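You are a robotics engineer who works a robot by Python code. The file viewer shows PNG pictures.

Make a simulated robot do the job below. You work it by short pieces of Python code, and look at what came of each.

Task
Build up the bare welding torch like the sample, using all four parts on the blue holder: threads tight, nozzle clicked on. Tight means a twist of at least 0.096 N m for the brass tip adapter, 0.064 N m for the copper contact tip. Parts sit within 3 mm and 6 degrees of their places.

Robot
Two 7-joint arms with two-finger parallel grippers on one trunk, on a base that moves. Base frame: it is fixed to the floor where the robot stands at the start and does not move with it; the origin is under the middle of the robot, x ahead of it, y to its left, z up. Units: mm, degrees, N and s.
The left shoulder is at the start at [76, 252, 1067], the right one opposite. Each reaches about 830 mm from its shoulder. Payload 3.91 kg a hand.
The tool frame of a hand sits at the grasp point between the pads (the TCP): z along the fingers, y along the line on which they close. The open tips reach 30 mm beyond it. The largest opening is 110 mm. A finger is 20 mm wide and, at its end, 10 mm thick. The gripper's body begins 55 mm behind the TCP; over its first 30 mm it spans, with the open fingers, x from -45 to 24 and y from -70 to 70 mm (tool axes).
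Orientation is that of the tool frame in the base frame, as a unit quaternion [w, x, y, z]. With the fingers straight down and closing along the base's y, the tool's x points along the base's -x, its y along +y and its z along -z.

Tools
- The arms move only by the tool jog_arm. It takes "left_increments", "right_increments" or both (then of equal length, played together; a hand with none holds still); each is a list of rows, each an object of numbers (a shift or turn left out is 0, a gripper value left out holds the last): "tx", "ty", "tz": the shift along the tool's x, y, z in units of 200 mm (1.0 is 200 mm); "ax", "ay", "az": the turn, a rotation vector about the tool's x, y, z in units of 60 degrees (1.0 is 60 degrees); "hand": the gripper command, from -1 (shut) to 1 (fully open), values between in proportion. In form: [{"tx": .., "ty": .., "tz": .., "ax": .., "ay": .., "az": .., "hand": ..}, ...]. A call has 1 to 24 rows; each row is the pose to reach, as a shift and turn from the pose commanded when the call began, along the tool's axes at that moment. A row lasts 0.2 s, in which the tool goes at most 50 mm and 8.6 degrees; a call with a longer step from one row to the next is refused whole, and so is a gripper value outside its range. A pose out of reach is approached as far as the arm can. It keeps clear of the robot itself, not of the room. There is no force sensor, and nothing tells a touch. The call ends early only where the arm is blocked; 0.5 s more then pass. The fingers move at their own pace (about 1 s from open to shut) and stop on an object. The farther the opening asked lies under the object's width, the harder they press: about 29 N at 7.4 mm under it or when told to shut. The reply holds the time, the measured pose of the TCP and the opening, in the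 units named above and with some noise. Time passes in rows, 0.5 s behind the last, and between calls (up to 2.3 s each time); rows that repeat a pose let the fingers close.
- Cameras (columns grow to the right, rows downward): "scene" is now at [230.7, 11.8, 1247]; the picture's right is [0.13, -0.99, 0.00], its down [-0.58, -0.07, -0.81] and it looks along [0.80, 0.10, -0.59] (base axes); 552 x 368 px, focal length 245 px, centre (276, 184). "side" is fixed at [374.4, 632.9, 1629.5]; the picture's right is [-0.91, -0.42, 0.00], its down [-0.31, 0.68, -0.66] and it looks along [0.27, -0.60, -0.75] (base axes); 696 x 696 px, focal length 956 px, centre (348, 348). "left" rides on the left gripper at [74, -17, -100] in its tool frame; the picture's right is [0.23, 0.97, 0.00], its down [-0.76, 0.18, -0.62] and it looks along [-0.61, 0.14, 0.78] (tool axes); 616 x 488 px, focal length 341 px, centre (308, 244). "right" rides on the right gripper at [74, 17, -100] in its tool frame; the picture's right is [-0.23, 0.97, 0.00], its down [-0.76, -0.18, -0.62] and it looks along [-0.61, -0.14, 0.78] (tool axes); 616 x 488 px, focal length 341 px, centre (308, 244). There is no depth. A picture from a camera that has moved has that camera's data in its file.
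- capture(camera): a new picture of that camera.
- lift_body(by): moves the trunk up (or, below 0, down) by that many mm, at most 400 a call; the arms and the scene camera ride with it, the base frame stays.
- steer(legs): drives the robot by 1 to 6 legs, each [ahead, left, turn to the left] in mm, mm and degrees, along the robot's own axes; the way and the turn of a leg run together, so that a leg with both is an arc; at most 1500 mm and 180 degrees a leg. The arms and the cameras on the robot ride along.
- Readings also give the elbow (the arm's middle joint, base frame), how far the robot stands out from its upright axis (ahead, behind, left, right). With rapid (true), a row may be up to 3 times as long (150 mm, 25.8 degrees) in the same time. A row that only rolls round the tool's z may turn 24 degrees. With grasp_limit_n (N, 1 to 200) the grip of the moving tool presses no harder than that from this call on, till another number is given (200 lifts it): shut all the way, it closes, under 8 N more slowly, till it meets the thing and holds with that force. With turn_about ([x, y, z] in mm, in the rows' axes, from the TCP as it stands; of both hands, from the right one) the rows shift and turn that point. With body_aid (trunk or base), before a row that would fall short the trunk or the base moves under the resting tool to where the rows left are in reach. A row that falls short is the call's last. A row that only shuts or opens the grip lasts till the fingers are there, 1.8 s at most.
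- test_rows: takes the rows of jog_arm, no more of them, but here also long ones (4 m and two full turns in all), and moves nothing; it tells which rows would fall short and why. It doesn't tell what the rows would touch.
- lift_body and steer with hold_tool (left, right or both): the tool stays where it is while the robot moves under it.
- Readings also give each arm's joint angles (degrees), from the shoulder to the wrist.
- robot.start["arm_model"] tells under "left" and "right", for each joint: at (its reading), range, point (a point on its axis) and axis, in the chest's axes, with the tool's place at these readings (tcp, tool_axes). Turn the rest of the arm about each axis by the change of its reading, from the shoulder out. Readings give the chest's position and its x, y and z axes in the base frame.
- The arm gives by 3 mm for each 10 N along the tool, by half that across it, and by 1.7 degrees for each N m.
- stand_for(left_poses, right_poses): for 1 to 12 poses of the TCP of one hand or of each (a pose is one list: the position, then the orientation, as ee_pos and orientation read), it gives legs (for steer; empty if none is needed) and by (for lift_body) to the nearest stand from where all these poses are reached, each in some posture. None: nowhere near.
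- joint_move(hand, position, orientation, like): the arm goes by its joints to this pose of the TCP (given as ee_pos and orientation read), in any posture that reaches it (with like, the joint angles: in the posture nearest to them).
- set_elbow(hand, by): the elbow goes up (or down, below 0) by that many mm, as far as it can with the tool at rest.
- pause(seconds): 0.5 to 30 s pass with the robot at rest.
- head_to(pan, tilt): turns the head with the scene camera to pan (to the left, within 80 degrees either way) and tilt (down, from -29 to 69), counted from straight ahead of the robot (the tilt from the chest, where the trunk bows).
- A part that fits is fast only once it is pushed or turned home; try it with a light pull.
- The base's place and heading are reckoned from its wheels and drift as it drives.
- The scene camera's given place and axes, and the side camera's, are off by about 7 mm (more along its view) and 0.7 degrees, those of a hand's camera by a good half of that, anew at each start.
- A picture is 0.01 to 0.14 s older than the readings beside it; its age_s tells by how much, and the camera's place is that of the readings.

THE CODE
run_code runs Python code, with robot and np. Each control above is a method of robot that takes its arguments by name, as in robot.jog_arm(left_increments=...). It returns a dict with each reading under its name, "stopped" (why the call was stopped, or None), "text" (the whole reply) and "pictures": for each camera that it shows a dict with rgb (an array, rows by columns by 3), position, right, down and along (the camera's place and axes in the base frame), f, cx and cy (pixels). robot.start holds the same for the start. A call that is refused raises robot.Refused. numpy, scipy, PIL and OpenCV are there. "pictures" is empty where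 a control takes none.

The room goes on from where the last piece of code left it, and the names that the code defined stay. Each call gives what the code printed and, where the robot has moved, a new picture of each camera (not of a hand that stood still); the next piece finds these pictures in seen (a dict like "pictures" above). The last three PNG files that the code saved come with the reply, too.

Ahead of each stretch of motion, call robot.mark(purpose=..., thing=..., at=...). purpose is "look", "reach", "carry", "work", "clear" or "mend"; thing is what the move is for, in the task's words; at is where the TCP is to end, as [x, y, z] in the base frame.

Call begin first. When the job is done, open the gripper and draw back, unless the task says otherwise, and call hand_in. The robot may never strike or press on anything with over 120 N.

Request:
begin()

```text
The code runs in /workdir/runs/start0.
t: 0.0
left_ee_pos: [370.5, 222.4, 1206.9]
left_orientation: [0.0, 0.0, 1.0, -0.001]
left_finger_gap: 109.9
left_joint angles: [166.0, 45.4, -84.6, 103.8, -47.7, 115.2, -110.1]
left_elbow: [257.4, 467.4, 1246.6]
right_ee_pos: [408.7, -139.2, 1195.0]
right_orientation: [0.0, 0.0, 1.0, 0.0]
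right_finger_gap: 110.0
right_joint angles: [155.2, 30.8, -75.9, 96.0, -55.1, 115.2, -103.1]
right_elbow: [324.9, -395.4, 1236.6]
trunk travel left (down, up): [-330.0, 184.0]
robot x, y, heading: [1.4, -2.1, -0.3]
stands out: [454.0, 310.0, 537.0, 470.0]
chest position: [58.8, 1.3, 1078.9]
chest axes: [[0.8486, 0.0, -0.529], [0.0, 1.0, 0.0], [0.529, 0.0, 0.8486]]
head pan, tilt: [7.2, 35.9]
at 0 s; pictures: scene, right, left, side
```

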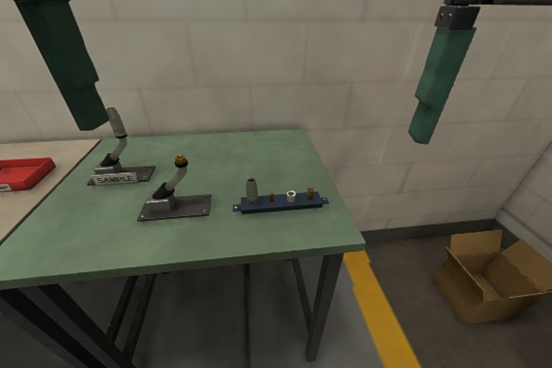

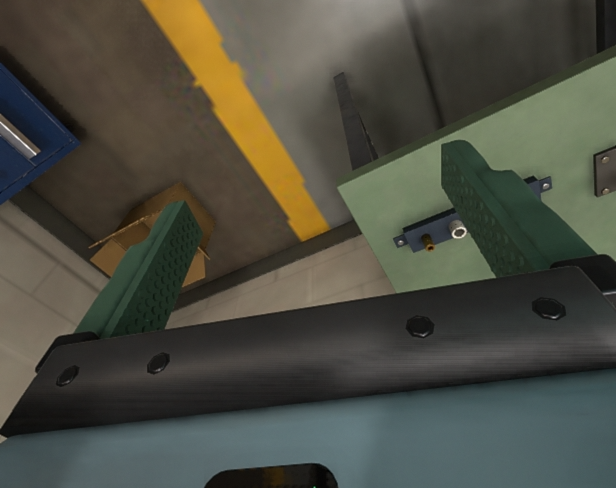

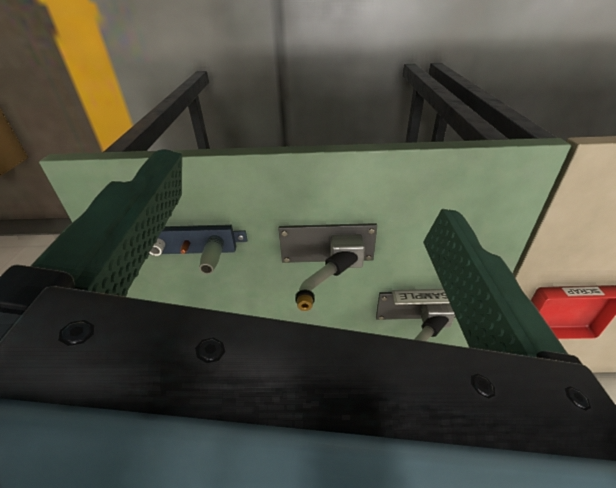

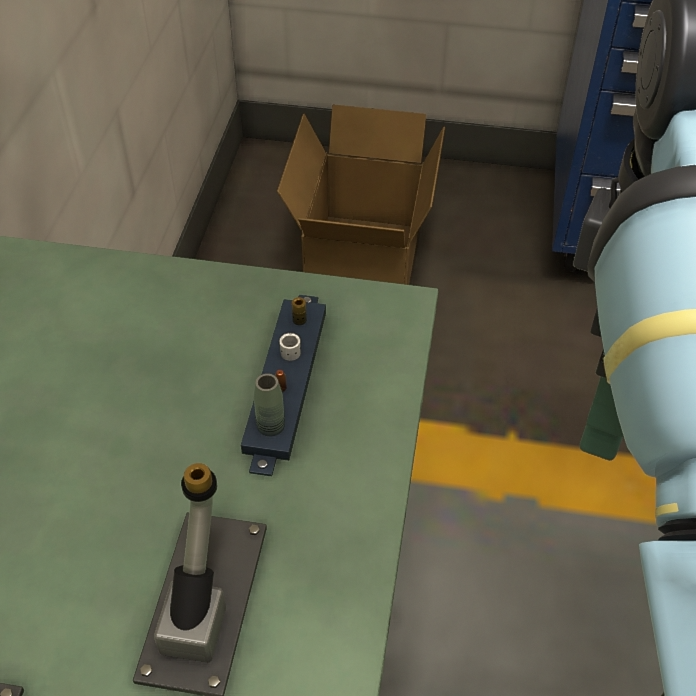

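```python
import numpy as np, cv2, json
from PIL import Image
S=robot.start
print(S.keys())
print(S['text'] if 'text' in S else '')
print(json.dumps(S['arm_model'],default=str)[:5000])
P0=S['pictures']
for k,p in P0.items():
    print(k,{a:(b if a!='rgb' else b.shape) for a,b in p.items()})
def crop(p,box,s,name):
    im=Image.fromarray(p['rgb'] if isinstance(p,dict) else p).crop(box)
    im=im.resize((im.width*s,im.height*s),Image.BICUBIC); im.save(name); return im
crop(P0['side'],(120,270,360,696),3,'a.png')
crop(P0['scene'],(70,90,350,240),5,'b.png')
crop(P0['left'],(130,190,470,350),4,'c.png')
```

```text
dict_keys(['stopped', 'text', 't', 'left_ee_pos', 'left_orientation', 'left_finger_gap', 'left_joint angles', 'left_elbow', 'right_ee_pos', 'right_orientation', 'right_finger_gap', 'right_joint angles', 'right_elbow', 'trunk travel left (down, up)', 'robot x, y, heading', 'stands out', 'chest position', 'chest axes', 'head pan, tilt', 'pictures', 'arm_model'])
t: 0.0
left_ee_pos: [370.5, 222.4, 1206.9]
left_orientation: [0.0, 0.0, 1.0, -0.001]
left_finger_gap: 109.9
left_joint angles: [166.0, 45.4, -84.6, 103.8, -47.7, 115.2, -110.1]
left_elbow: [257.4, 467.4, 1246.6]
right_ee_pos: [408.7, -139.2, 1195.0]
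right_orientation: [0.0, 0.0, 1.0, 0.0]
right_finger_gap: 110.0
right_joint angles: [155.2, 30.8, -75.9, 96.0, -55.1, 115.2, -103.1]
right_elbow: [324.9, -395.4, 1236.6]
trunk travel left (down, up): [-330.0, 184.0]
robot x, y, heading: [1.4, -2.1, -0.3]
stands out: [454.0, 310.0, 537.0, 470.0]
chest position: [58.8, 1.3, 1078.9]
chest axes: [[0.8486, 0.0, -0.529], [0.0, 1.0, 0.0], [0.529, 0.0, 0.8486]]
head pan, tilt: [7.2, 35.9]
{"left": {"at": [166.03, 45.4, -84.64, 103.85, -47.66, 115.16, -110.07], "range": [[-66.0, 170.0], [-23.0, 147.0], [-147.0, 147.0], [2.0, 144.0], [-164.0, 164.0], [-115.0, 115.0], [-172.0, 172.0]], "point": [[20.0, 182.0, 0.0], [20.0, 252.0, 0.0], [36.9, 323.1, 68.0], [78.8, 468.0, 248.1], [88.1, 400.3, 324.8], [95.9, 222.9, 434.9], [125.0, 222.7, 388.2]], "axis": [[0.0, -1.0, 0.0], [-0.9704, 0.0, 0.2415], [-0.1696, -0.7121, -0.6813], [0.9822, -0.0656, -0.1759], [-0.0376, 0.8492, -0.5268], [0.7975, 0.3432, 0.4962], [-0.529, 0.0024, 0.8486]], "slides": [false, false, false, false, false, false, false], "tcp": [196.4, 222.4, 273.6], "tool_axes": [[-0.8486, 0.0, -0.529], [0.0013, 1.0, -0.002], [0.529, -0.0024, -0.8486]]}, "right": {"at": [155.19, 30.81, -75.86, 95.95, -55.1, 115.16, -103.12], "range": [[-66.0, 170.0], [-23.0, 147.0], [-147.0, 147.0], [2.0, 144.0], [-164.0, 164.0], [-115.0, 115.0], [-172.0, 172.0]], "point": [[20.0, -182.0, 0.0], [20.0, -252.0, 0.0], [56.0, -303.1, 77.8], [139.6, -397.5, 276.0], [145.3, -323.5, 347.2], [134.7, -139.4, 445.3], [163.8, -139.4, 398.6]], "axis": [[0.0, -1.0, 0.0], [0.9077, 0.0, -0.4197], [0.3604, -0.5122, 0.7795], [-0.9327, -0.2099, 0.2933], [-0.0506, 0.8814, 0.4696], [-0.8265, 0.227, -0.5151], [0.529, 0.0001, -0.8486]], "slides": [false, false, false, false, false, false, false], "tcp": [235.2, -139.4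, 284.0], "tool_axes": [[-0.8486, -0.0001, -0.529], [-0.0001, 1.0, 0.0001], [0.529, 0.0001, -0.8486]]}}
scene {'position': array([ 230.7,   11.8, 1247. ]), 'right': array([ 0.1252, -0.9921,  0.    ]), 'down': array([-0.5813, -0.0734, -0.8104]), 'along': array([ 0.804 ,  0.1015, -0.5859]), 'f': 245.3, 'cx': 276.0, 'cy': 184.0, 'age_s': 0.108, 'rgb': (368, 552, 3)}
right {'position': array([ 334.7, -121.8, 1294.2]), 'right': array([ 2.268e-01,  9.740e-01, -3.000e-04]), 'down': array([ 0.7621, -0.1772,  0.6227]), 'along': array([ 0.6065, -0.1414, -0.7825]), 'f': 341.1, 'cx': 308.0, 'cy': 244.0, 'age_s': 0.112, 'rgb': (488, 616, 3)}
left {'position': array([ 297.2,  206.8, 1307.7]), 'right': array([-0.2273,  0.9738, -0.0021]), 'down': array([0.7607, 0.1788, 0.624 ]), 'along': array([ 0.6082,  0.1402, -0.7814]), 'f': 341.1, 'cx': 308.0, 'cy': 244.0, 'age_s': 0.1, 'rgb': (488, 616, 3)}
side {'position': array([ 374.4,  632.9, 1629.5]), 'right': array([-0.9095, -0.4157,  0.    ]), 'down': array([-0.3127,  0.6842, -0.6589]), 'along': array([ 0.2739, -0.5993, -0.7522]), 'f': 956.1, 'cx': 348.0, 'cy': 348.0, 'age_s': 0.101, 'rgb': (696, 696, 3)}
at 0 s; pictures: a.png, b.png, c.png
```

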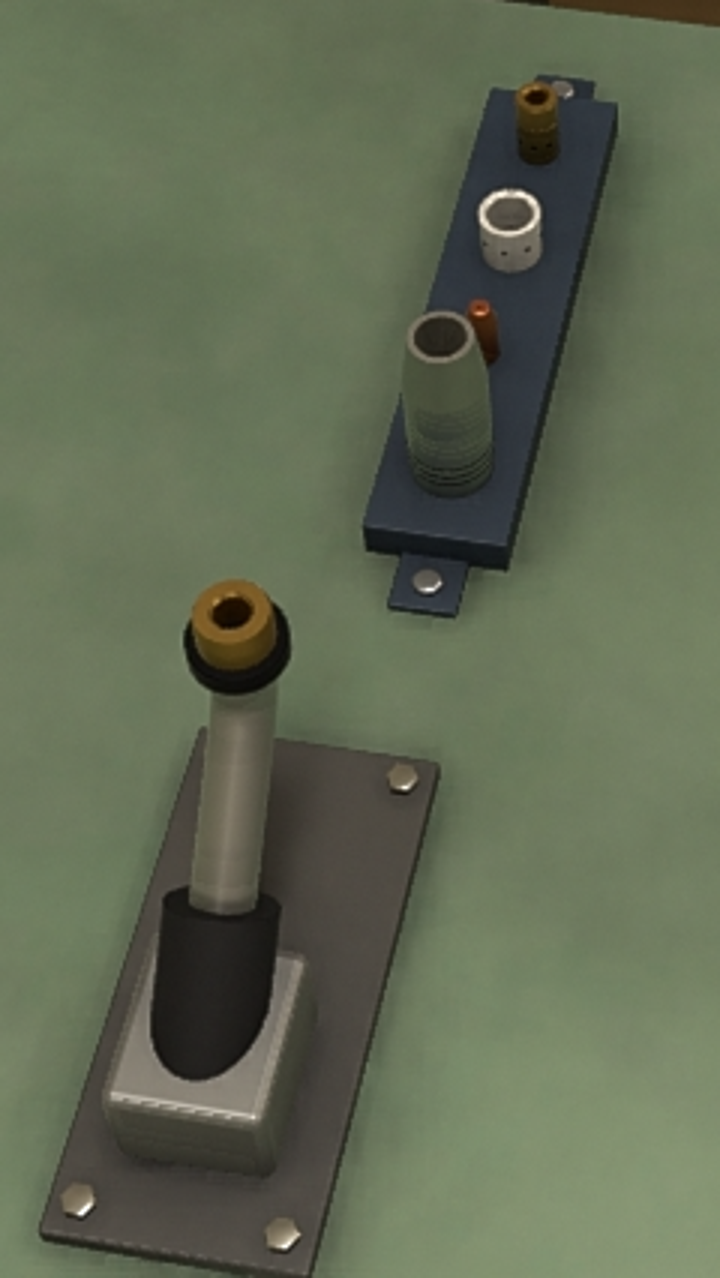

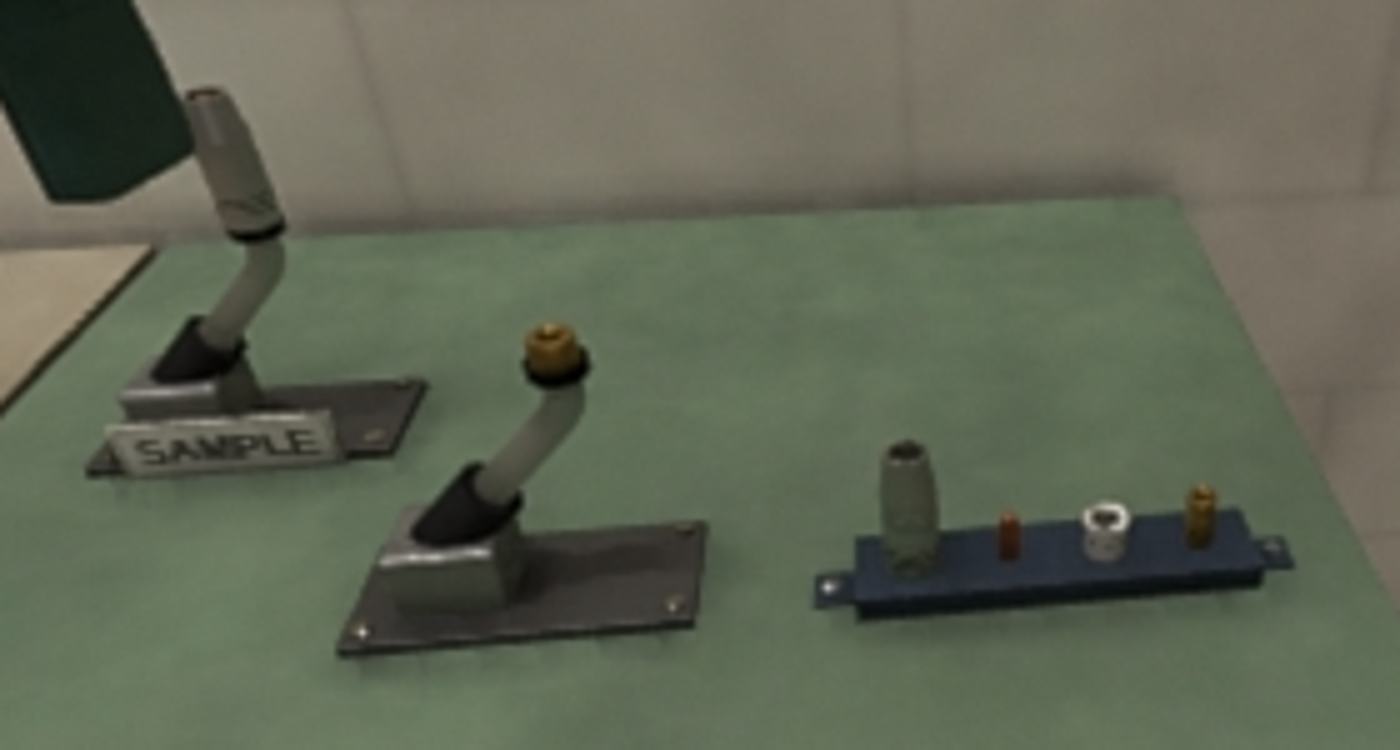

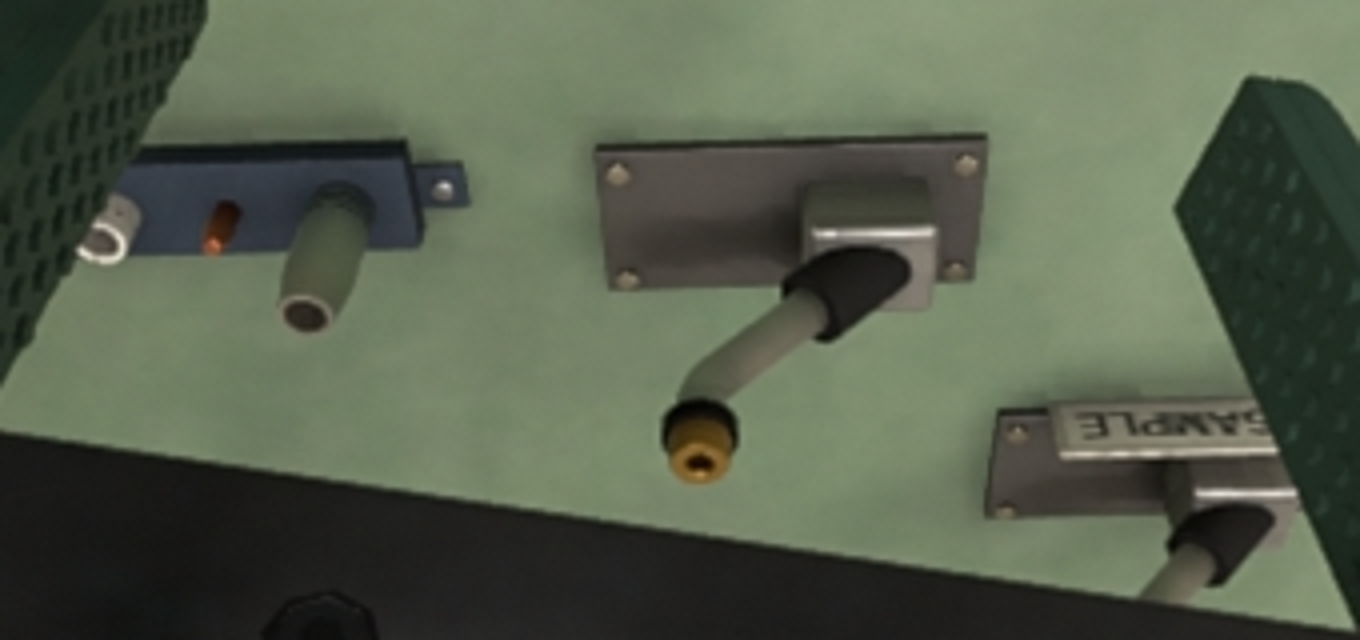

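```python
def cap(cam,n=1):
    ims=[];
    for i in range(n):
        r=robot.capture(camera=cam); p=r['pictures'][cam]; ims.append(p['rgb'].astype(float))
    p=dict(p); p['rgb']=np.clip(np.mean(ims,0),0,255).astype(np.uint8); p['f32']=np.mean(ims,0); p['r']={k:v for k,v in r.items() if k not in('pictures','text')}
    return p
def ray(p,u,v):
    d=np.array(p['along'])+np.array(p['right'])*(u-p['cx'])/p['f']+np.array(p['down'])*(v-p['cy'])/p['f']
    return np.array(p['position'],float),d/np.linalg.norm(d)
def proj(p,X):
    d=np.array(X,float)-np.array(p['position'])
    z=d@np.array(p['along'])
    return np.stack([p['cx']+p['f']*(d@np.array(p['right']))/z,p['cy']+p['f']*(d@np.array(p['down']))/z],-1)
def tri(obs):
    A=np.zeros((3,3));b=np.zeros(3)
    for p,u,v in obs:
        o,d=ray(p,u,v);M=np.eye(3)-np.outer(d,d);A+=M;b+=M@o
    X=np.linalg.solve(A,b)
    return X,[np.round(proj(p,X)-[u,v],1) for p,u,v in obs]
def onz(p,u,v,z):
    o,d=ray(p,u,v);return o+d*(z-o[2])/d[2]
from PIL import ImageDraw
def zoom(p,box,s,name=None,grid=10,gain=1.0,marks=()):
    rgb=p['rgb'] if isinstance(p,dict) else p
    rgb=np.clip(rgb.astype(float)*gain,0,255).astype(np.uint8)
    im=Image.fromarray(rgb).crop(box)
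    im=im.resize((im.width*s,im.height*s),Image.BICUBIC)
    d=ImageDraw.Draw(im)
    if grid:
        for u in range((box[0]//grid+1)*grid,box[2],grid):
            x=(u-box[0])*s; d.line([x,0,x,8],fill=(255,255,0)); d.text((x+2,8),str(u),fill=(255,255,0))
        for v in range((box[1]//grid+1)*grid,box[3],grid):
            y=(v-box[1])*s; d.line([0,y,8,y],fill=(255,255,0)); d.text((10,y-4),str(v),fill=(255,255,0))
    for m in marks:
        x=(m[0]-box[0])*s;y=(m[1]-box[1])*s
        d.line([x-5,y,x+5,y],fill=(255,0,0));d.line([x,y-5,x,y+5],fill=(255,0,0))
    if name: im.save(name)
    return im
import time
t0=time.time()
A0={c:cap(c,8) for c in ['scene','side','left','right']}
print(time.time()-t0, A0['right']['r'])
zoom(A0['side'],(240,285,340,445),8,'a.png',gain=1.4)
zoom(A0['side'],(160,450,240,530),10,'b.png',gain=1.4)
zoom(A0['right'],(385,165,565,265),7,'c.png',gain=1.3)
```

```text
16.79401993751526 {'stopped': None, 'taken': ''}
at 0 s; pictures: a.png, b.png, c.png
```

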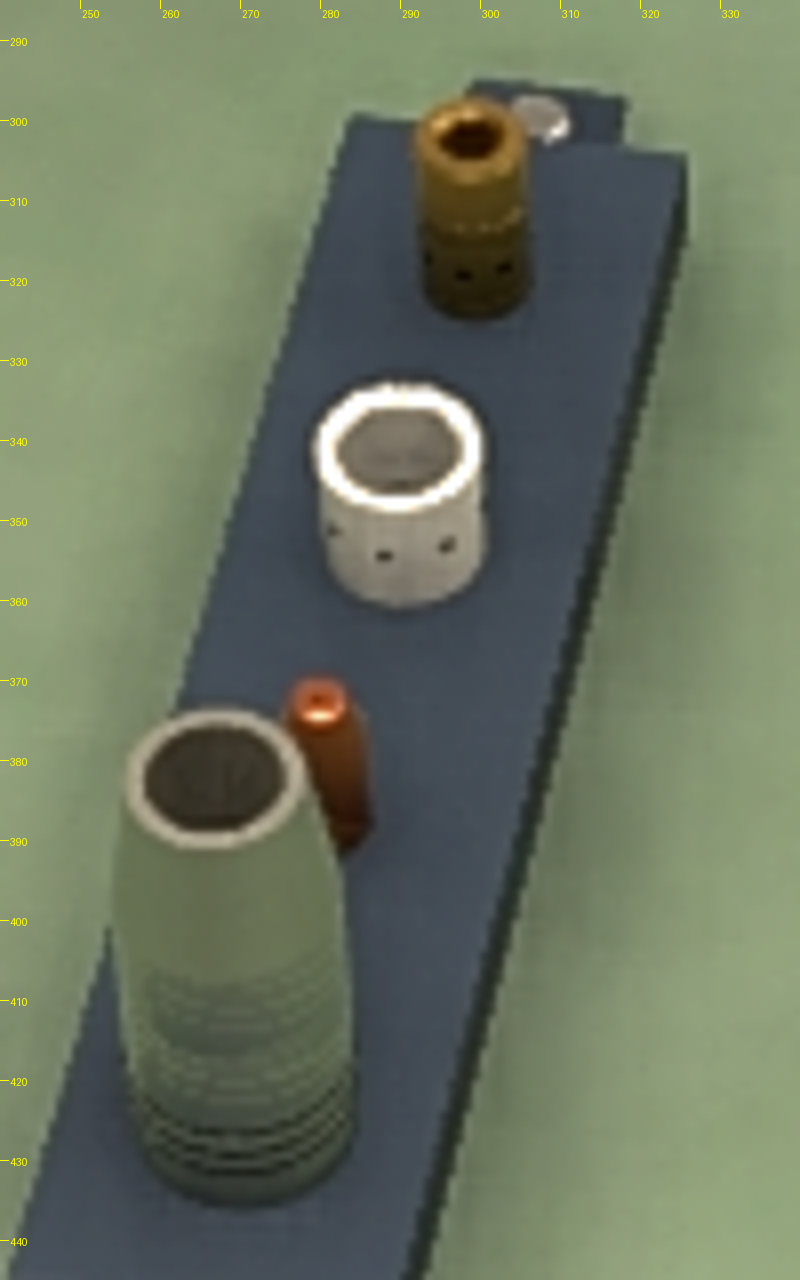

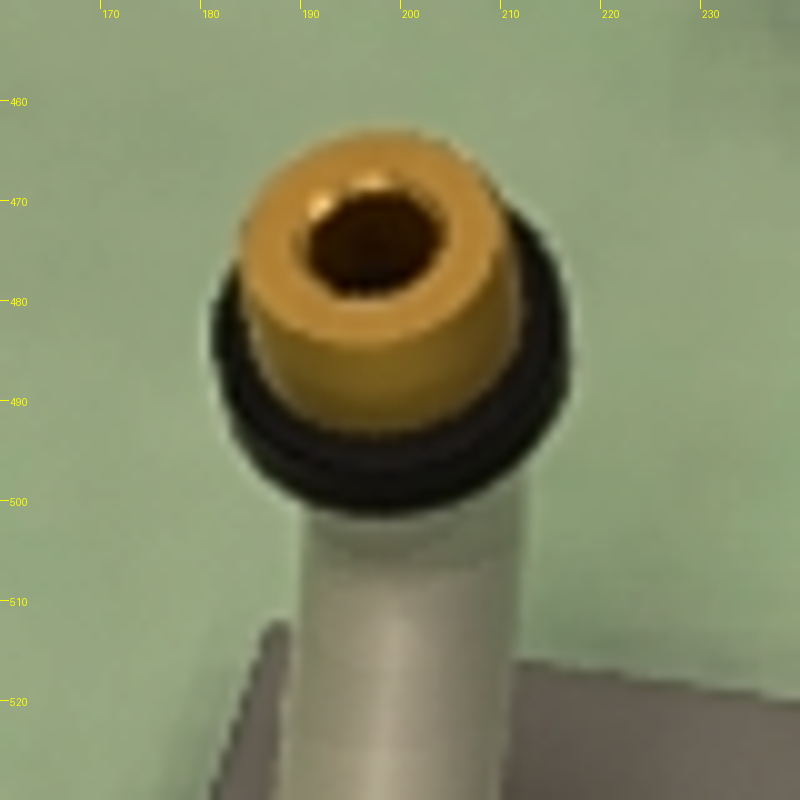

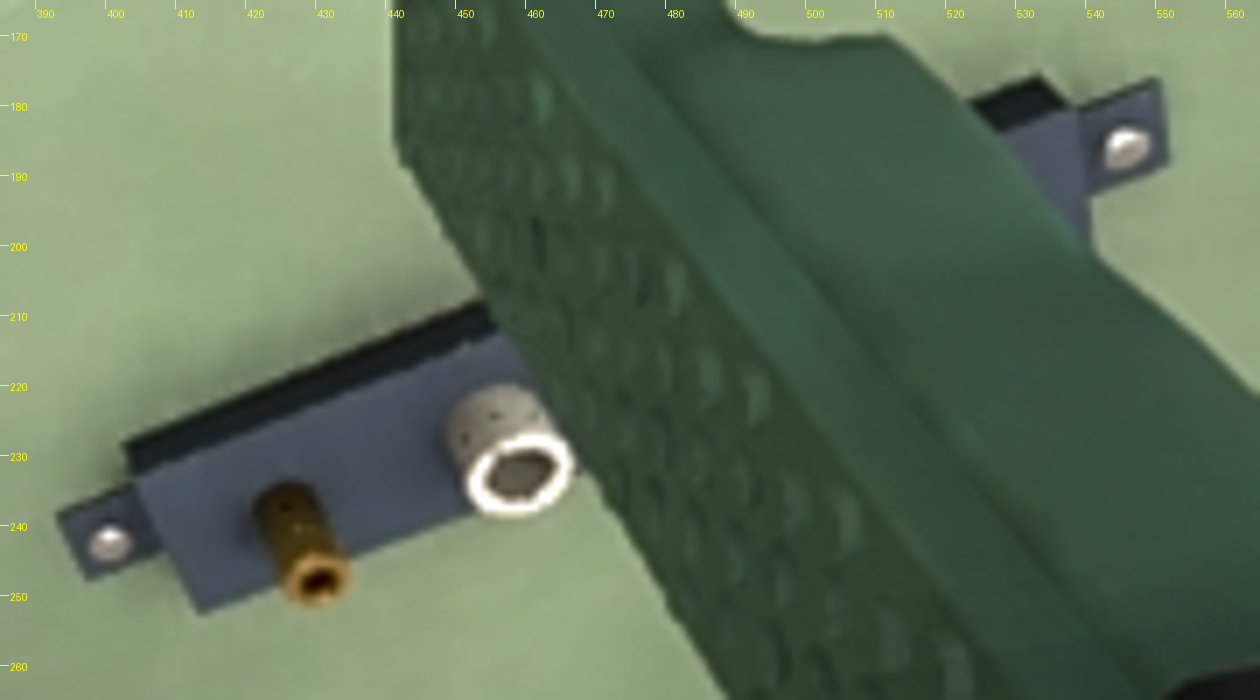

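```python
zoom(A0['left'],(140,215,390,325),6,'a.png',gain=1.3)
zoom(A0['scene'],(225,170,335,220),12,'b.png',gain=1.4)
zoom(A0['scene'],(80,100,220,225),9,'c.png',gain=1.4)
```

```text
at 0 s; pictures: a.png, b.png, c.png
```

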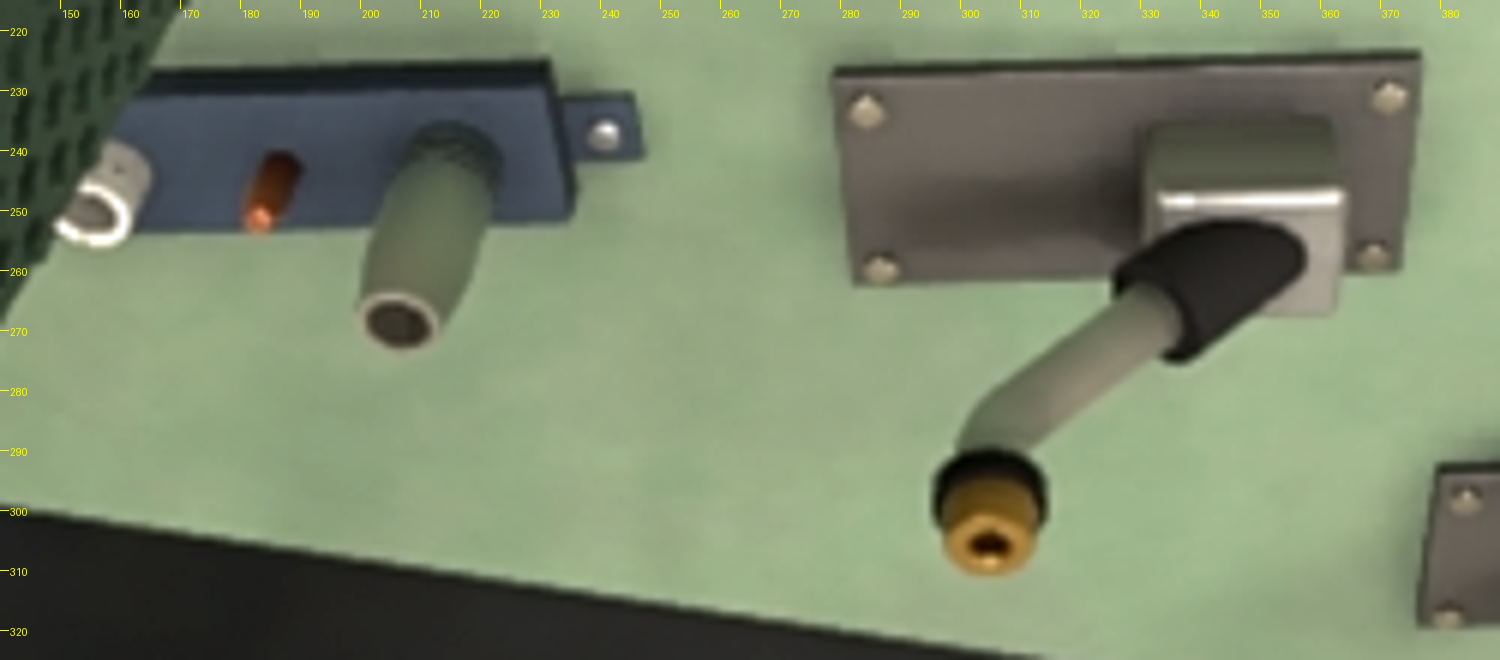

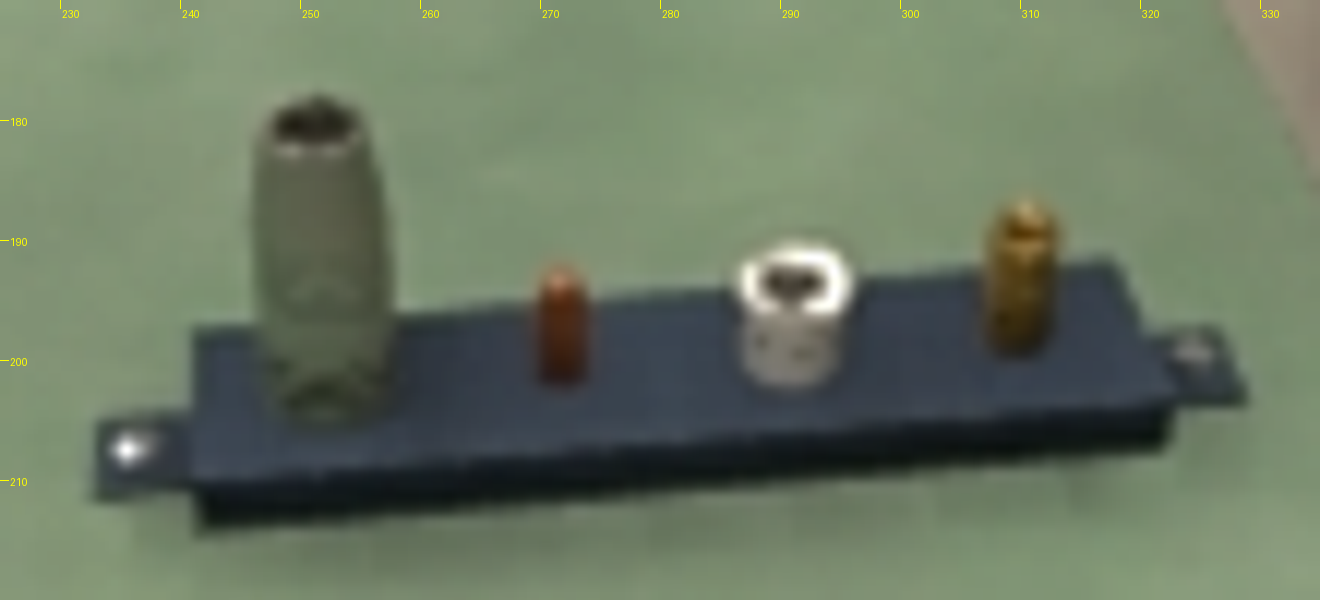

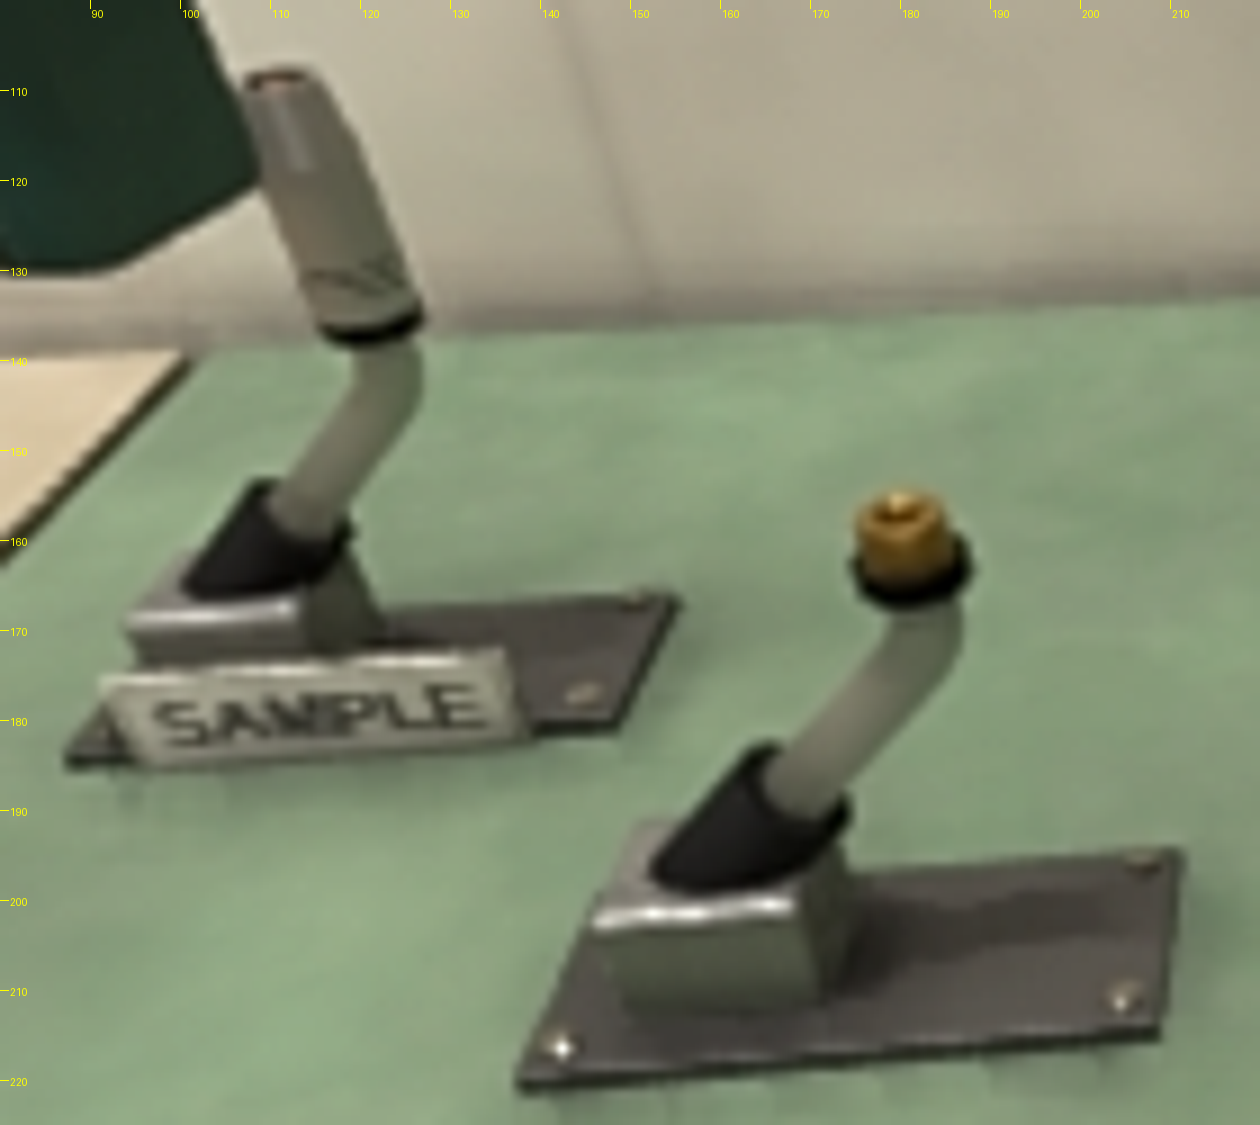

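```python
zoom(A0['side'],(125,440,285,696),5,'a.png',gain=1.3)
zoom(A0['right'],(556,130,616,210),10,'b.png',gain=1.3)
```

```text
at 0 s; pictures: a.png, b.png
```

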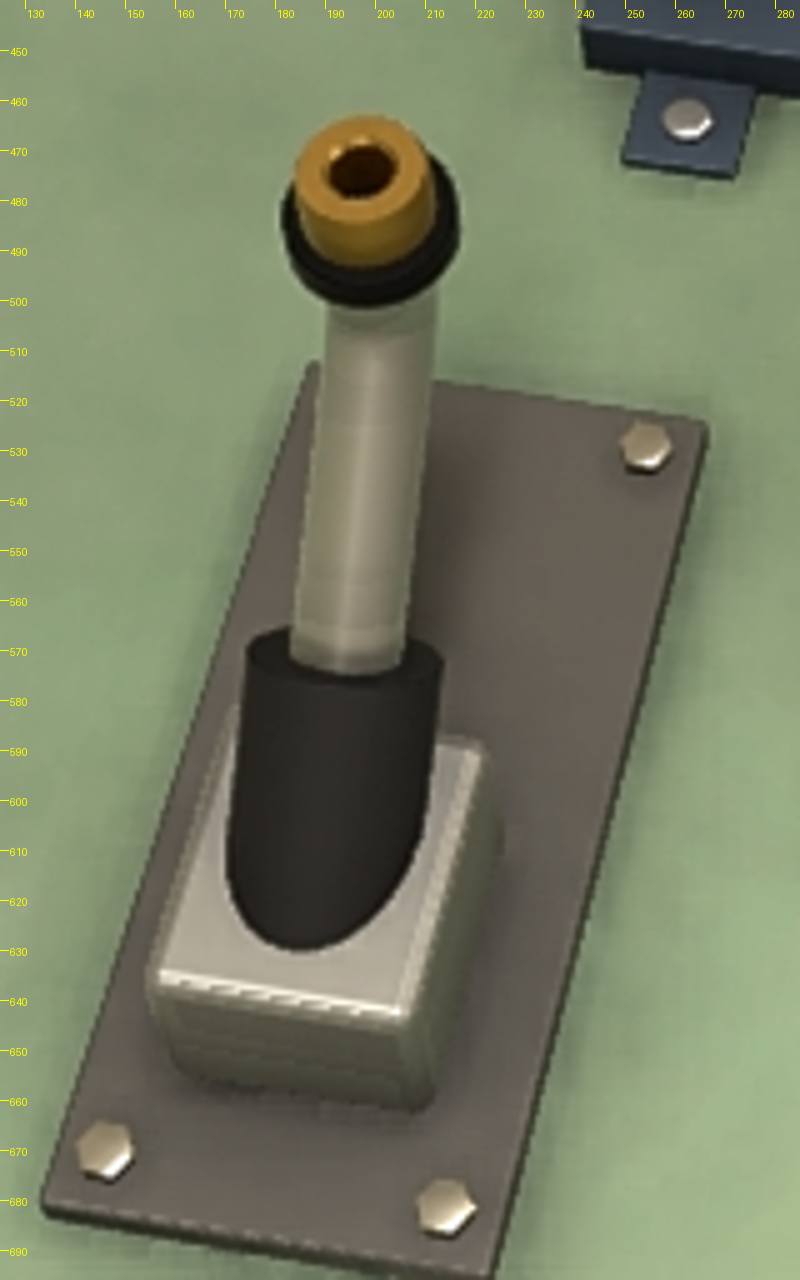

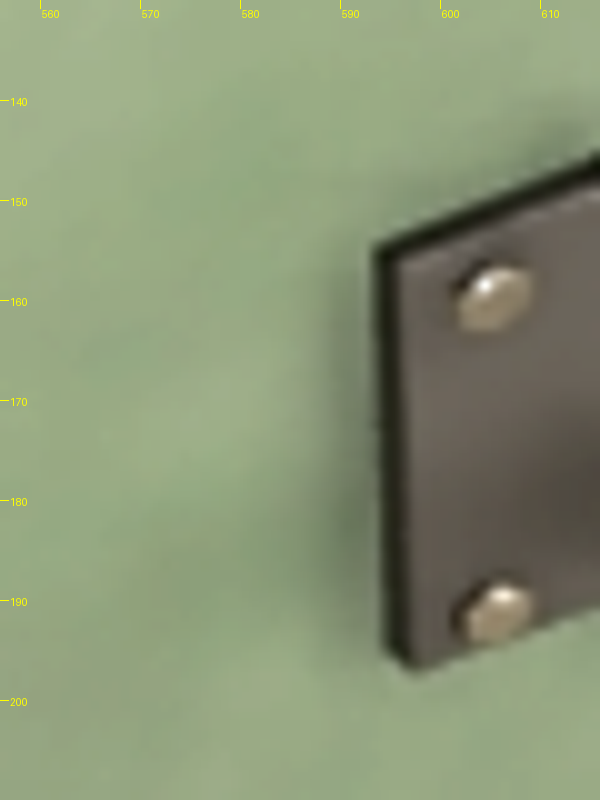

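```python
from scipy.spatial.transform import Rotation as Rot
from scipy.optimize import least_squares
obs0={
'ad':dict(side=(298.7,302.3),scene=(310.3,188.3),right=(430.3,247.7)),
'df':dict(side=(289.8,340.8),scene=(291.2,193.3),right=(459.3,232.7),left=(155.3,250.7)),
'tp':dict(side=(279.9,372.4),scene=(271.7,193.2),left=(183.2,251.3)),
'nz':dict(side=(267.0,382.2),scene=(251.1,180.4),left=(206.3,268.5)),
'nk':dict(side=(197.3,473.8),scene=(180.0,156.8),left=(305.0,305.6)),
'sL':dict(side=(262.4,463.6),scene=(236.0,207.2),left=(240.7,237.3),right=(546,185.8)),
'sR':dict(side=(307.5,299.7),scene=(324.2,199.2),right=(400.7,242.4)),
'b1':dict(side=(254.2,529.2),scene=(205,210.8),left=(284.4,233.3),right=(605.4,159.8)),
'b2':dict(scene=(206.8,195.7),left=(286.8,259.7),right=(606,191.4)),
'b3':dict(side=(214.2,681.3),scene=(142.3,216),left=(371.5,231)),
'b4':dict(side=(146.1,669.8),left=(369,257.5)),
}
for k,o in obs0.items():
    X,e=tri([(A0[c],*uv) for c,uv in o.items()]); print(k,X.round(1),e)
def corr(p,c):
    # c: 3 shift (cam axes), 3 rotvec deg (cam axes)
    Rm=np.array([p['right'],p['down'],p['along']]).T
    U,_,Vt=np.linalg.svd(Rm);Rm=U@Vt
    R2=Rm@Rot.from_rotvec(np.radians(c[3:6])).as_matrix()
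    q=dict(p);q['position']=np.array(p['position'])+Rm@c[:3];q['right'],q['down'],q['along']=R2.T
    return q
cams=['side','scene','left','right']
sig={'side':[4,4,7,.45,.45,.45],'scene':[4,4,7,.45,.45,.45],'left':[2.3,2.3,4,.27,.27,.27],'right':[2.3,2.3,4,.27,.27,.27]}
names=list(obs0)
def res(x):
    r=[];cs={c:corr(A0[c],x[6*i:6*i+6]) for i,c in enumerate(cams)}
    for i,c in enumerate(cams): r+=list(x[6*i:6*i+6]/sig[c])
    for j,k in enumerate(names):
        X=x[24+3*j:27+3*j]
        for c,uv in obs0[k].items(): r+=list((proj(cs[c],X)-uv)/0.3)
    Z={k:x[26+3*j] for j,k in enumerate(names)}
    r+=[(Z['b1']-Z[b])/.1 for b in('b2','b3','b4')]+[(Z['sL']-Z['sR'])/.1]
    return np.array(r)
x0=np.r_[np.zeros(24),np.concatenate([tri([(A0[c],*uv) for c,uv in obs0[k].items()])[0] for k in names])]
s=least_squares(res,x0);print(s.cost,len(s.fun))
print(s.x[:24].reshape(4,6).round(2))
cov=np.linalg.inv(s.jac.T@s.jac)
PT={k:s.x[24+3*j:27+3*j] for j,k in enumerate(names)}
for j,k in enumerate(names):print(k,PT[k].round(1),np.sqrt(np.diag(cov)[24+3*j:27+3*j]).round(1))
CC={c:s.x[6*i:6*i+6] for i,c in enumerate(cams)}
```

```text
ad [724.3  -9.5 873. ] [array([ 2.6, -0.3]), array([-1.2,  2.8]), array([0.4, 5.5])]
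df [712.5  37.9 863.7] [array([ 2.1, -0.5]), array([-1.5,  2.1]), array([0.2, 6. ]), array([-0.1, -1.6])]
tp [703.5  84.5 869.1] [array([-0.7, -2.3]), array([-0.9,  1.3]), array([-0.6,  0.7])]
nz [690.9 131.8 912.5] [array([-1.1, -2.6]), array([-1.2,  1.4]), array([-0.9,  0.6])]
nk [670.6 285.4 975.9] [array([-2.2, -3.1]), array([-2.2,  1.7]), array([-2.3,  0.8])]
sL [675.2 173.5 834.7] [array([ 2.9, -0.2]), array([-1.8,  2.3]), array([-0. , -1.1]), array([-0.6,  6.8])]
sR [734.4 -49.1 834.7] [array([2.5, 0.3]), array([-0.9,  2.3]), array([0.4, 4.8])]
b1 [646.2 244.8 839.4] [array([ 2.7, -0.8]), array([-2.6,  2.7]), array([-0.6, -0.9]), array([-1.4,  7.6])]
b2 [693.6 255.4 849.4] [array([-2.3,  2. ]), array([-2.3, -2. ]), array([0.8, 5.8])]
b3 [613.1 387.7 838.4] [array([-2.6, -3.1]), array([-2.6,  2.1]), array([-2. ,  1.2])]
b4 [666.4 405.2 840.3] [array([0.1, 0.2]), array([-0.1,  0.1])]
16.109662710342253 98
[[  0.91  -0.52  -0.72  -0.08   0.19  -0.25]
 [ -1.36   5.47 -11.19  -0.22  -0.26  -0.17]
 [ -0.55  -0.93   0.53   0.33   0.07   0.12]
 [  1.3    2.81   1.76  -0.33  -0.08   0.23]]
ad [723.1  -9.7 871.4] [4.5 2.3 4.7]
df [710.5  37.8 862.1] [4.4 2.2 4.7]
tp [697.4  85.3 867.4] [4.3 2.1 4.7]
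nz [684.5 132.9 911.3] [4.  2.1 4.3]
nk [663.3 286.6 975.6] [3.7 2.5 3.8]
sL [673.1 173.7 833.3] [4.1 2.2 5. ]
sR [733.2 -49.7 833.3] [4.7 2.5 5. ]
b1 [643.6 245.3 838.3] [3.9 2.5 5. ]
b2 [700.8 261.3 838.4] [4.4 2.6 5. ]
b3 [604.9 388.3 838.3] [3.6 3.3 5. ]
b4 [662.3 403.9 838.3] [4.1 3.4 5. ]
at 0 s; pictures: none, as the robot has not moved
```

```python
Cs=corr(A0['scene'],CC['scene']);Cd=corr(A0['side'],CC['side']);Cl=corr(A0['left'],CC['left']);Cr=corr(A0['right'],CC['right'])
for uv in [(365,243),(0,281),(305,129),(101,139)]: print('top',onz(Cs,*uv,829).round())
for uv in [(40,160),(572,144)]: print('topL',onz(Cl,*uv,829).round())
for uv in [(311,360),(128,366)]: print('leg',onz(Cs,*uv,0).round())
for uv in [(203,73),(408,66),(435,65)]: print('legL',onz(Cl,*uv,0).round())
print('sample top',onz(Cs,110.5,109,1030).round(), onz(Cs,121,135,963).round())
def quat(R): 
    q=Rot.from_matrix(R).as_quat(); return [q[3],q[0],q[1],q[2]]
def qR(q): return Rot.from_quat([q[1],q[2],q[3],q[0]]).as_matrix()
R0=qR([0,0,1,0])
def Rdown(yaw): return Rot.from_euler('z',yaw,degrees=True).as_matrix()@R0
poses=[[723,-10,885],[684,133,900],[663,287,1015],[663,287,1100]]
for hand in ['right','left']:
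    r=robot.stand_for(**{hand+'_poses':[p+quat(Rdown(15)) for p in poses]}); print(hand,r['text'])
import inspect
print([a for a in dir(robot) if not a.startswith('_')])
Image.fromarray(A0['scene']['rgb']).resize((1380,920),Image.BICUBIC).save('a.png')
```

```text
top [ 598. -135.  829.]
top [414. 562. 829.]
top [1195.   17.  829.]
top [996. 800. 829.]
topL [ 599. -135.  829.]
topL [398. 622. 829.]
leg [647. -85.   0.]
leg [522. 692.   0.]
legL [643. -90.   0.]
legL [460. 599.   0.]
legL [436. 689.   0.]
sample top [ 790.  523. 1030.] [778. 512. 963.]
right legs: [[225.0, 225.0, 0.0]]
by: 100.0
left legs: [[225.0, 0.0, 0.0]]
by: 0.0
['Refused', 'start']
at 0 s; pictures: scene, side, a.png
```

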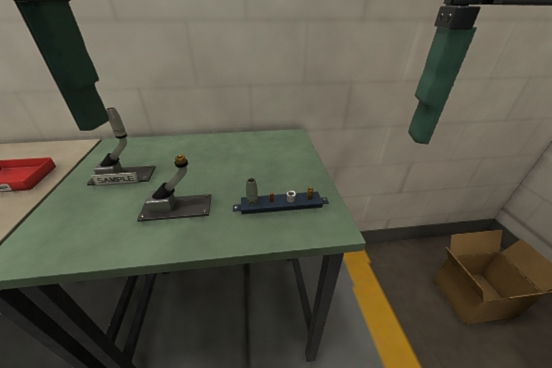

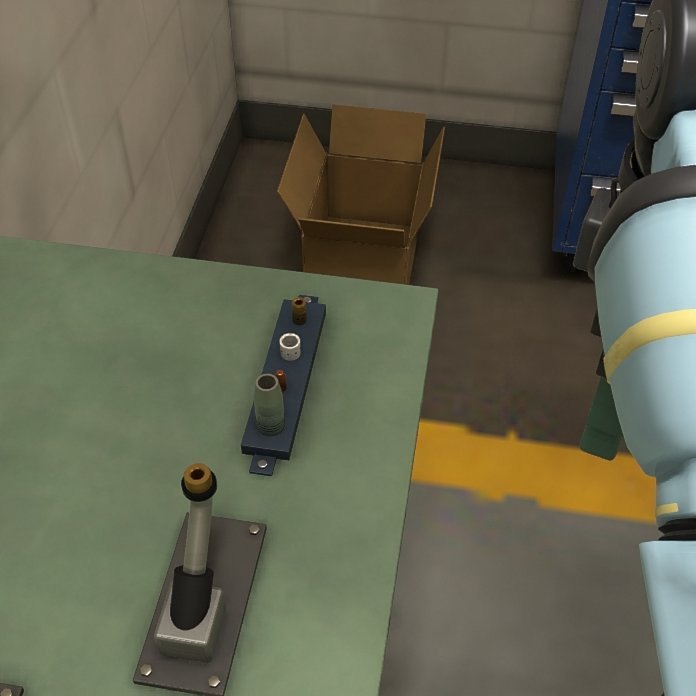

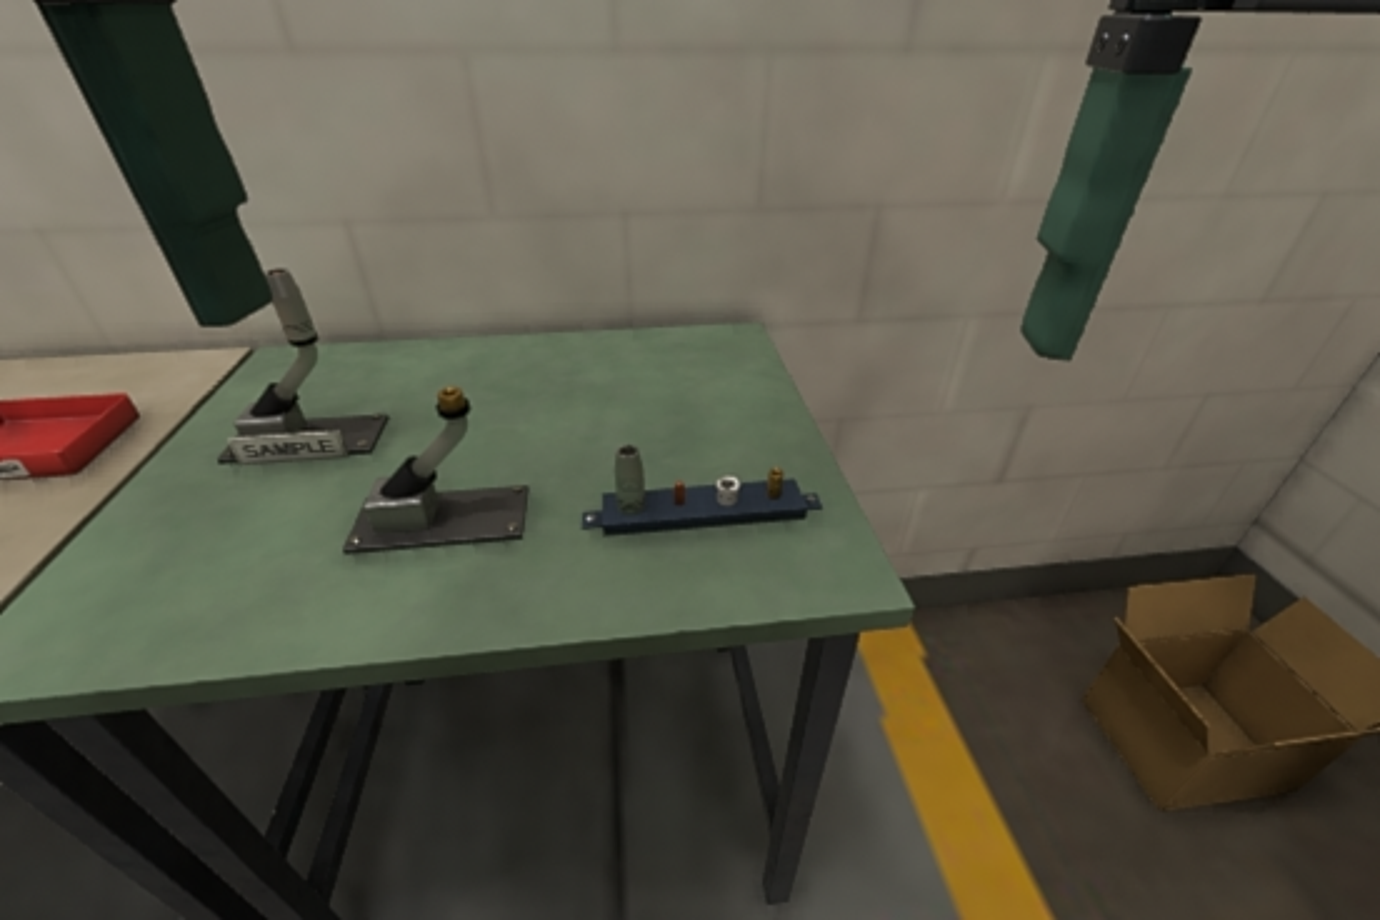

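```python
def show(r,keys=None):
    print('\n'.join(l for l in r['text'].split('\n')))
robot.mark(purpose='reach',thing='brass tip adapter',at=[585,135,1325])
r=robot.lift_body(by=130); show(r)
e1=np.array([np.cos(np.radians(15)),np.sin(np.radians(15))]);e2=np.array([-e1[1],e1[0]])
tgt=195*e1+120*e2; d=tgt-np.array([1.4,-2.1]); th=np.radians(-0.3+15.3/2)
leg=[float(d@[np.cos(th),np.sin(th)]),float(d@[-np.sin(th),np.cos(th)]),15.3];print(leg)
r=robot.steer(legs=[leg]); show(r); last=r
```

```text
t: 2.1
left_ee_pos: [372.6, 223.5, 1334.3]
left_orientation: [0.0, 0.0, 1.0, -0.002]
left_finger_gap: 109.9
left_joint angles: [149.9, 43.6, -85.4, 99.3, -52.4, 115.1, -114.2]
left_elbow: [236.1, 460.7, 1376.5]
right_ee_pos: [409.6, -139.6, 1323.8]
right_orientation: [0.0, 0.0, 1.0, 0.0]
right_finger_gap: 110.0
right_joint angles: [140.8, 29.2, -78.0, 90.6, -59.2, 115.0, -108.7]
right_elbow: [296.4, -389.5, 1371.8]
trunk travel left (down, up): [-460.0, 54.0]
robot x, y, heading: [1.5, -2.1, -0.3]
stands out: [457.0, 280.0, 529.0, 461.0]
chest position: [24.3, 0.6, 1210.4]
chest axes: [[0.9455, 0.0, -0.3256], [0.0, 1.0, -0.0001], [0.3256, 0.0001, 0.9455]]
head pan, tilt: [7.2, 35.9]
[176.17004697873085, 147.1524775866891, 15.3]
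t: 4.5
left_ee_pos: [460.8, 473.9, 1334.3]
left_orientation: [0.002, -0.126, 0.992, -0.002]
left_finger_gap: 109.9
left_joint angles: [150.0, 43.5, -85.4, 99.3, -52.3, 115.2, -114.2]
left_elbow: [274.3, 670.9, 1377.9]
right_ee_pos: [588.4, 132.5, 1323.4]
right_orientation: [0.001, -0.126, 0.992, 0.0]
right_finger_gap: 110.0
right_joint angles: [140.8, 29.2, -78.0, 90.6, -59.3, 115.0, -108.6]
right_elbow: [542.8, -139.4, 1370.7]
trunk travel left (down, up): [-460.0, 54.0]
robot x, y, heading: [155.8, 164.4, 14.3]
stands out: [457.0, 280.0, 529.0, 460.0]
chest position: [180.0, 172.2, 1209.9]
chest axes: [[0.9162, 0.2336, -0.3255], [-0.2472, 0.969, -0.0005], [0.3152, 0.0809, 0.9456]]
head pan, tilt: [7.2, 35.9]
at 4 s; pictures: scene, right, left, side
```

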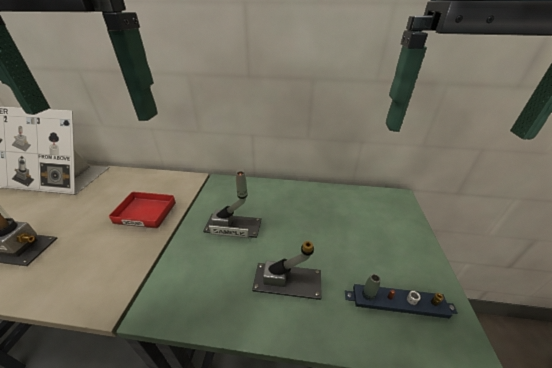

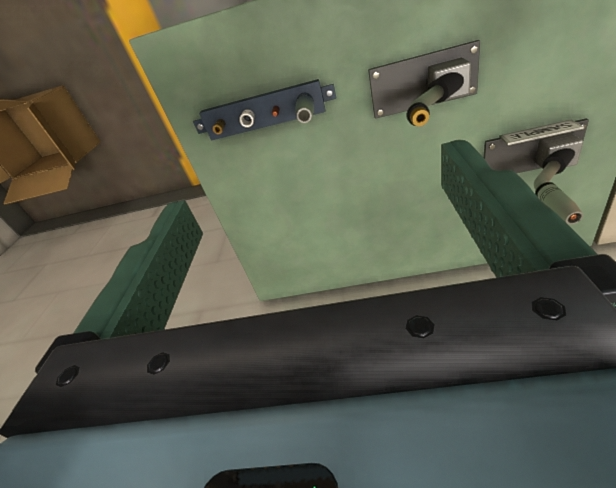

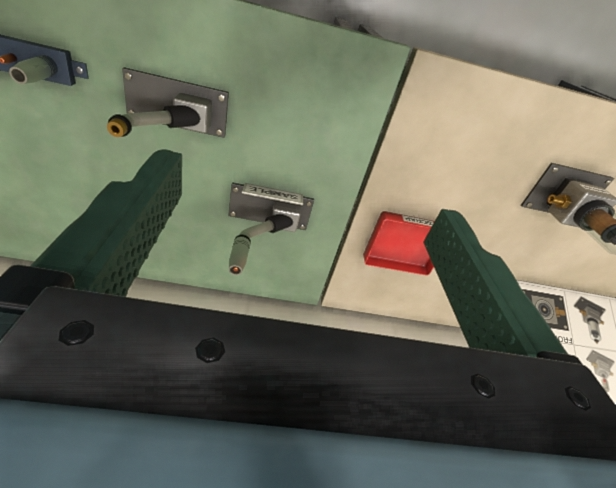

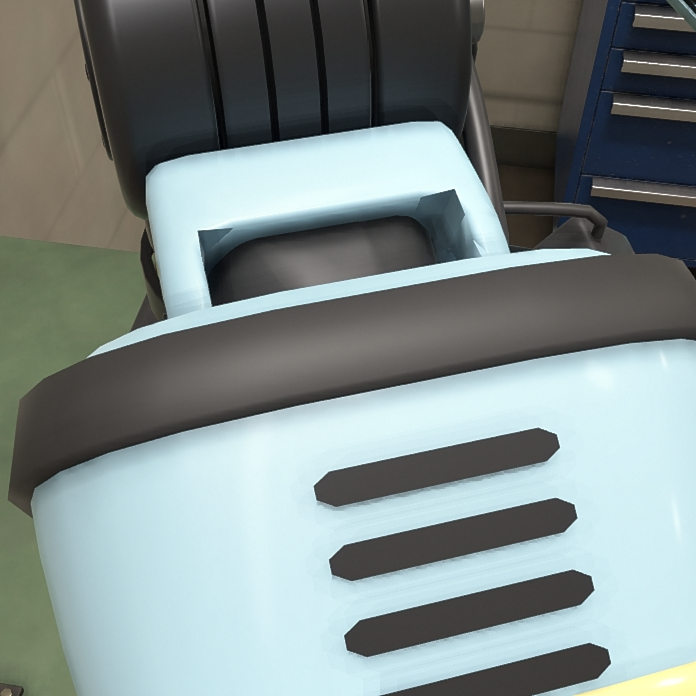

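```python
A1={c:cap(c,6) for c in ['scene','left','right']}
zoom(A1['right'],(185,30,495,150),5,'a.png',gain=1.3)
zoom(A1['left'],(0,30,240,150),6,'b.png',gain=1.3)
im=Image.new('RGB',(1500,800))
im.paste(zoom(A1['right'],(520,160,600,235),8,gain=1.3),(0,0))
im.paste(zoom(A1['scene'],(0,100,100,270),4,gain=1.3),(650,0))
im.paste(zoom(A1['left'],(516,150,616,400),3,gain=1.3).rotate(180),(1100,0))
im.save('c.png')
```

```text
at 4 s; pictures: a.png, b.png, c.png
```

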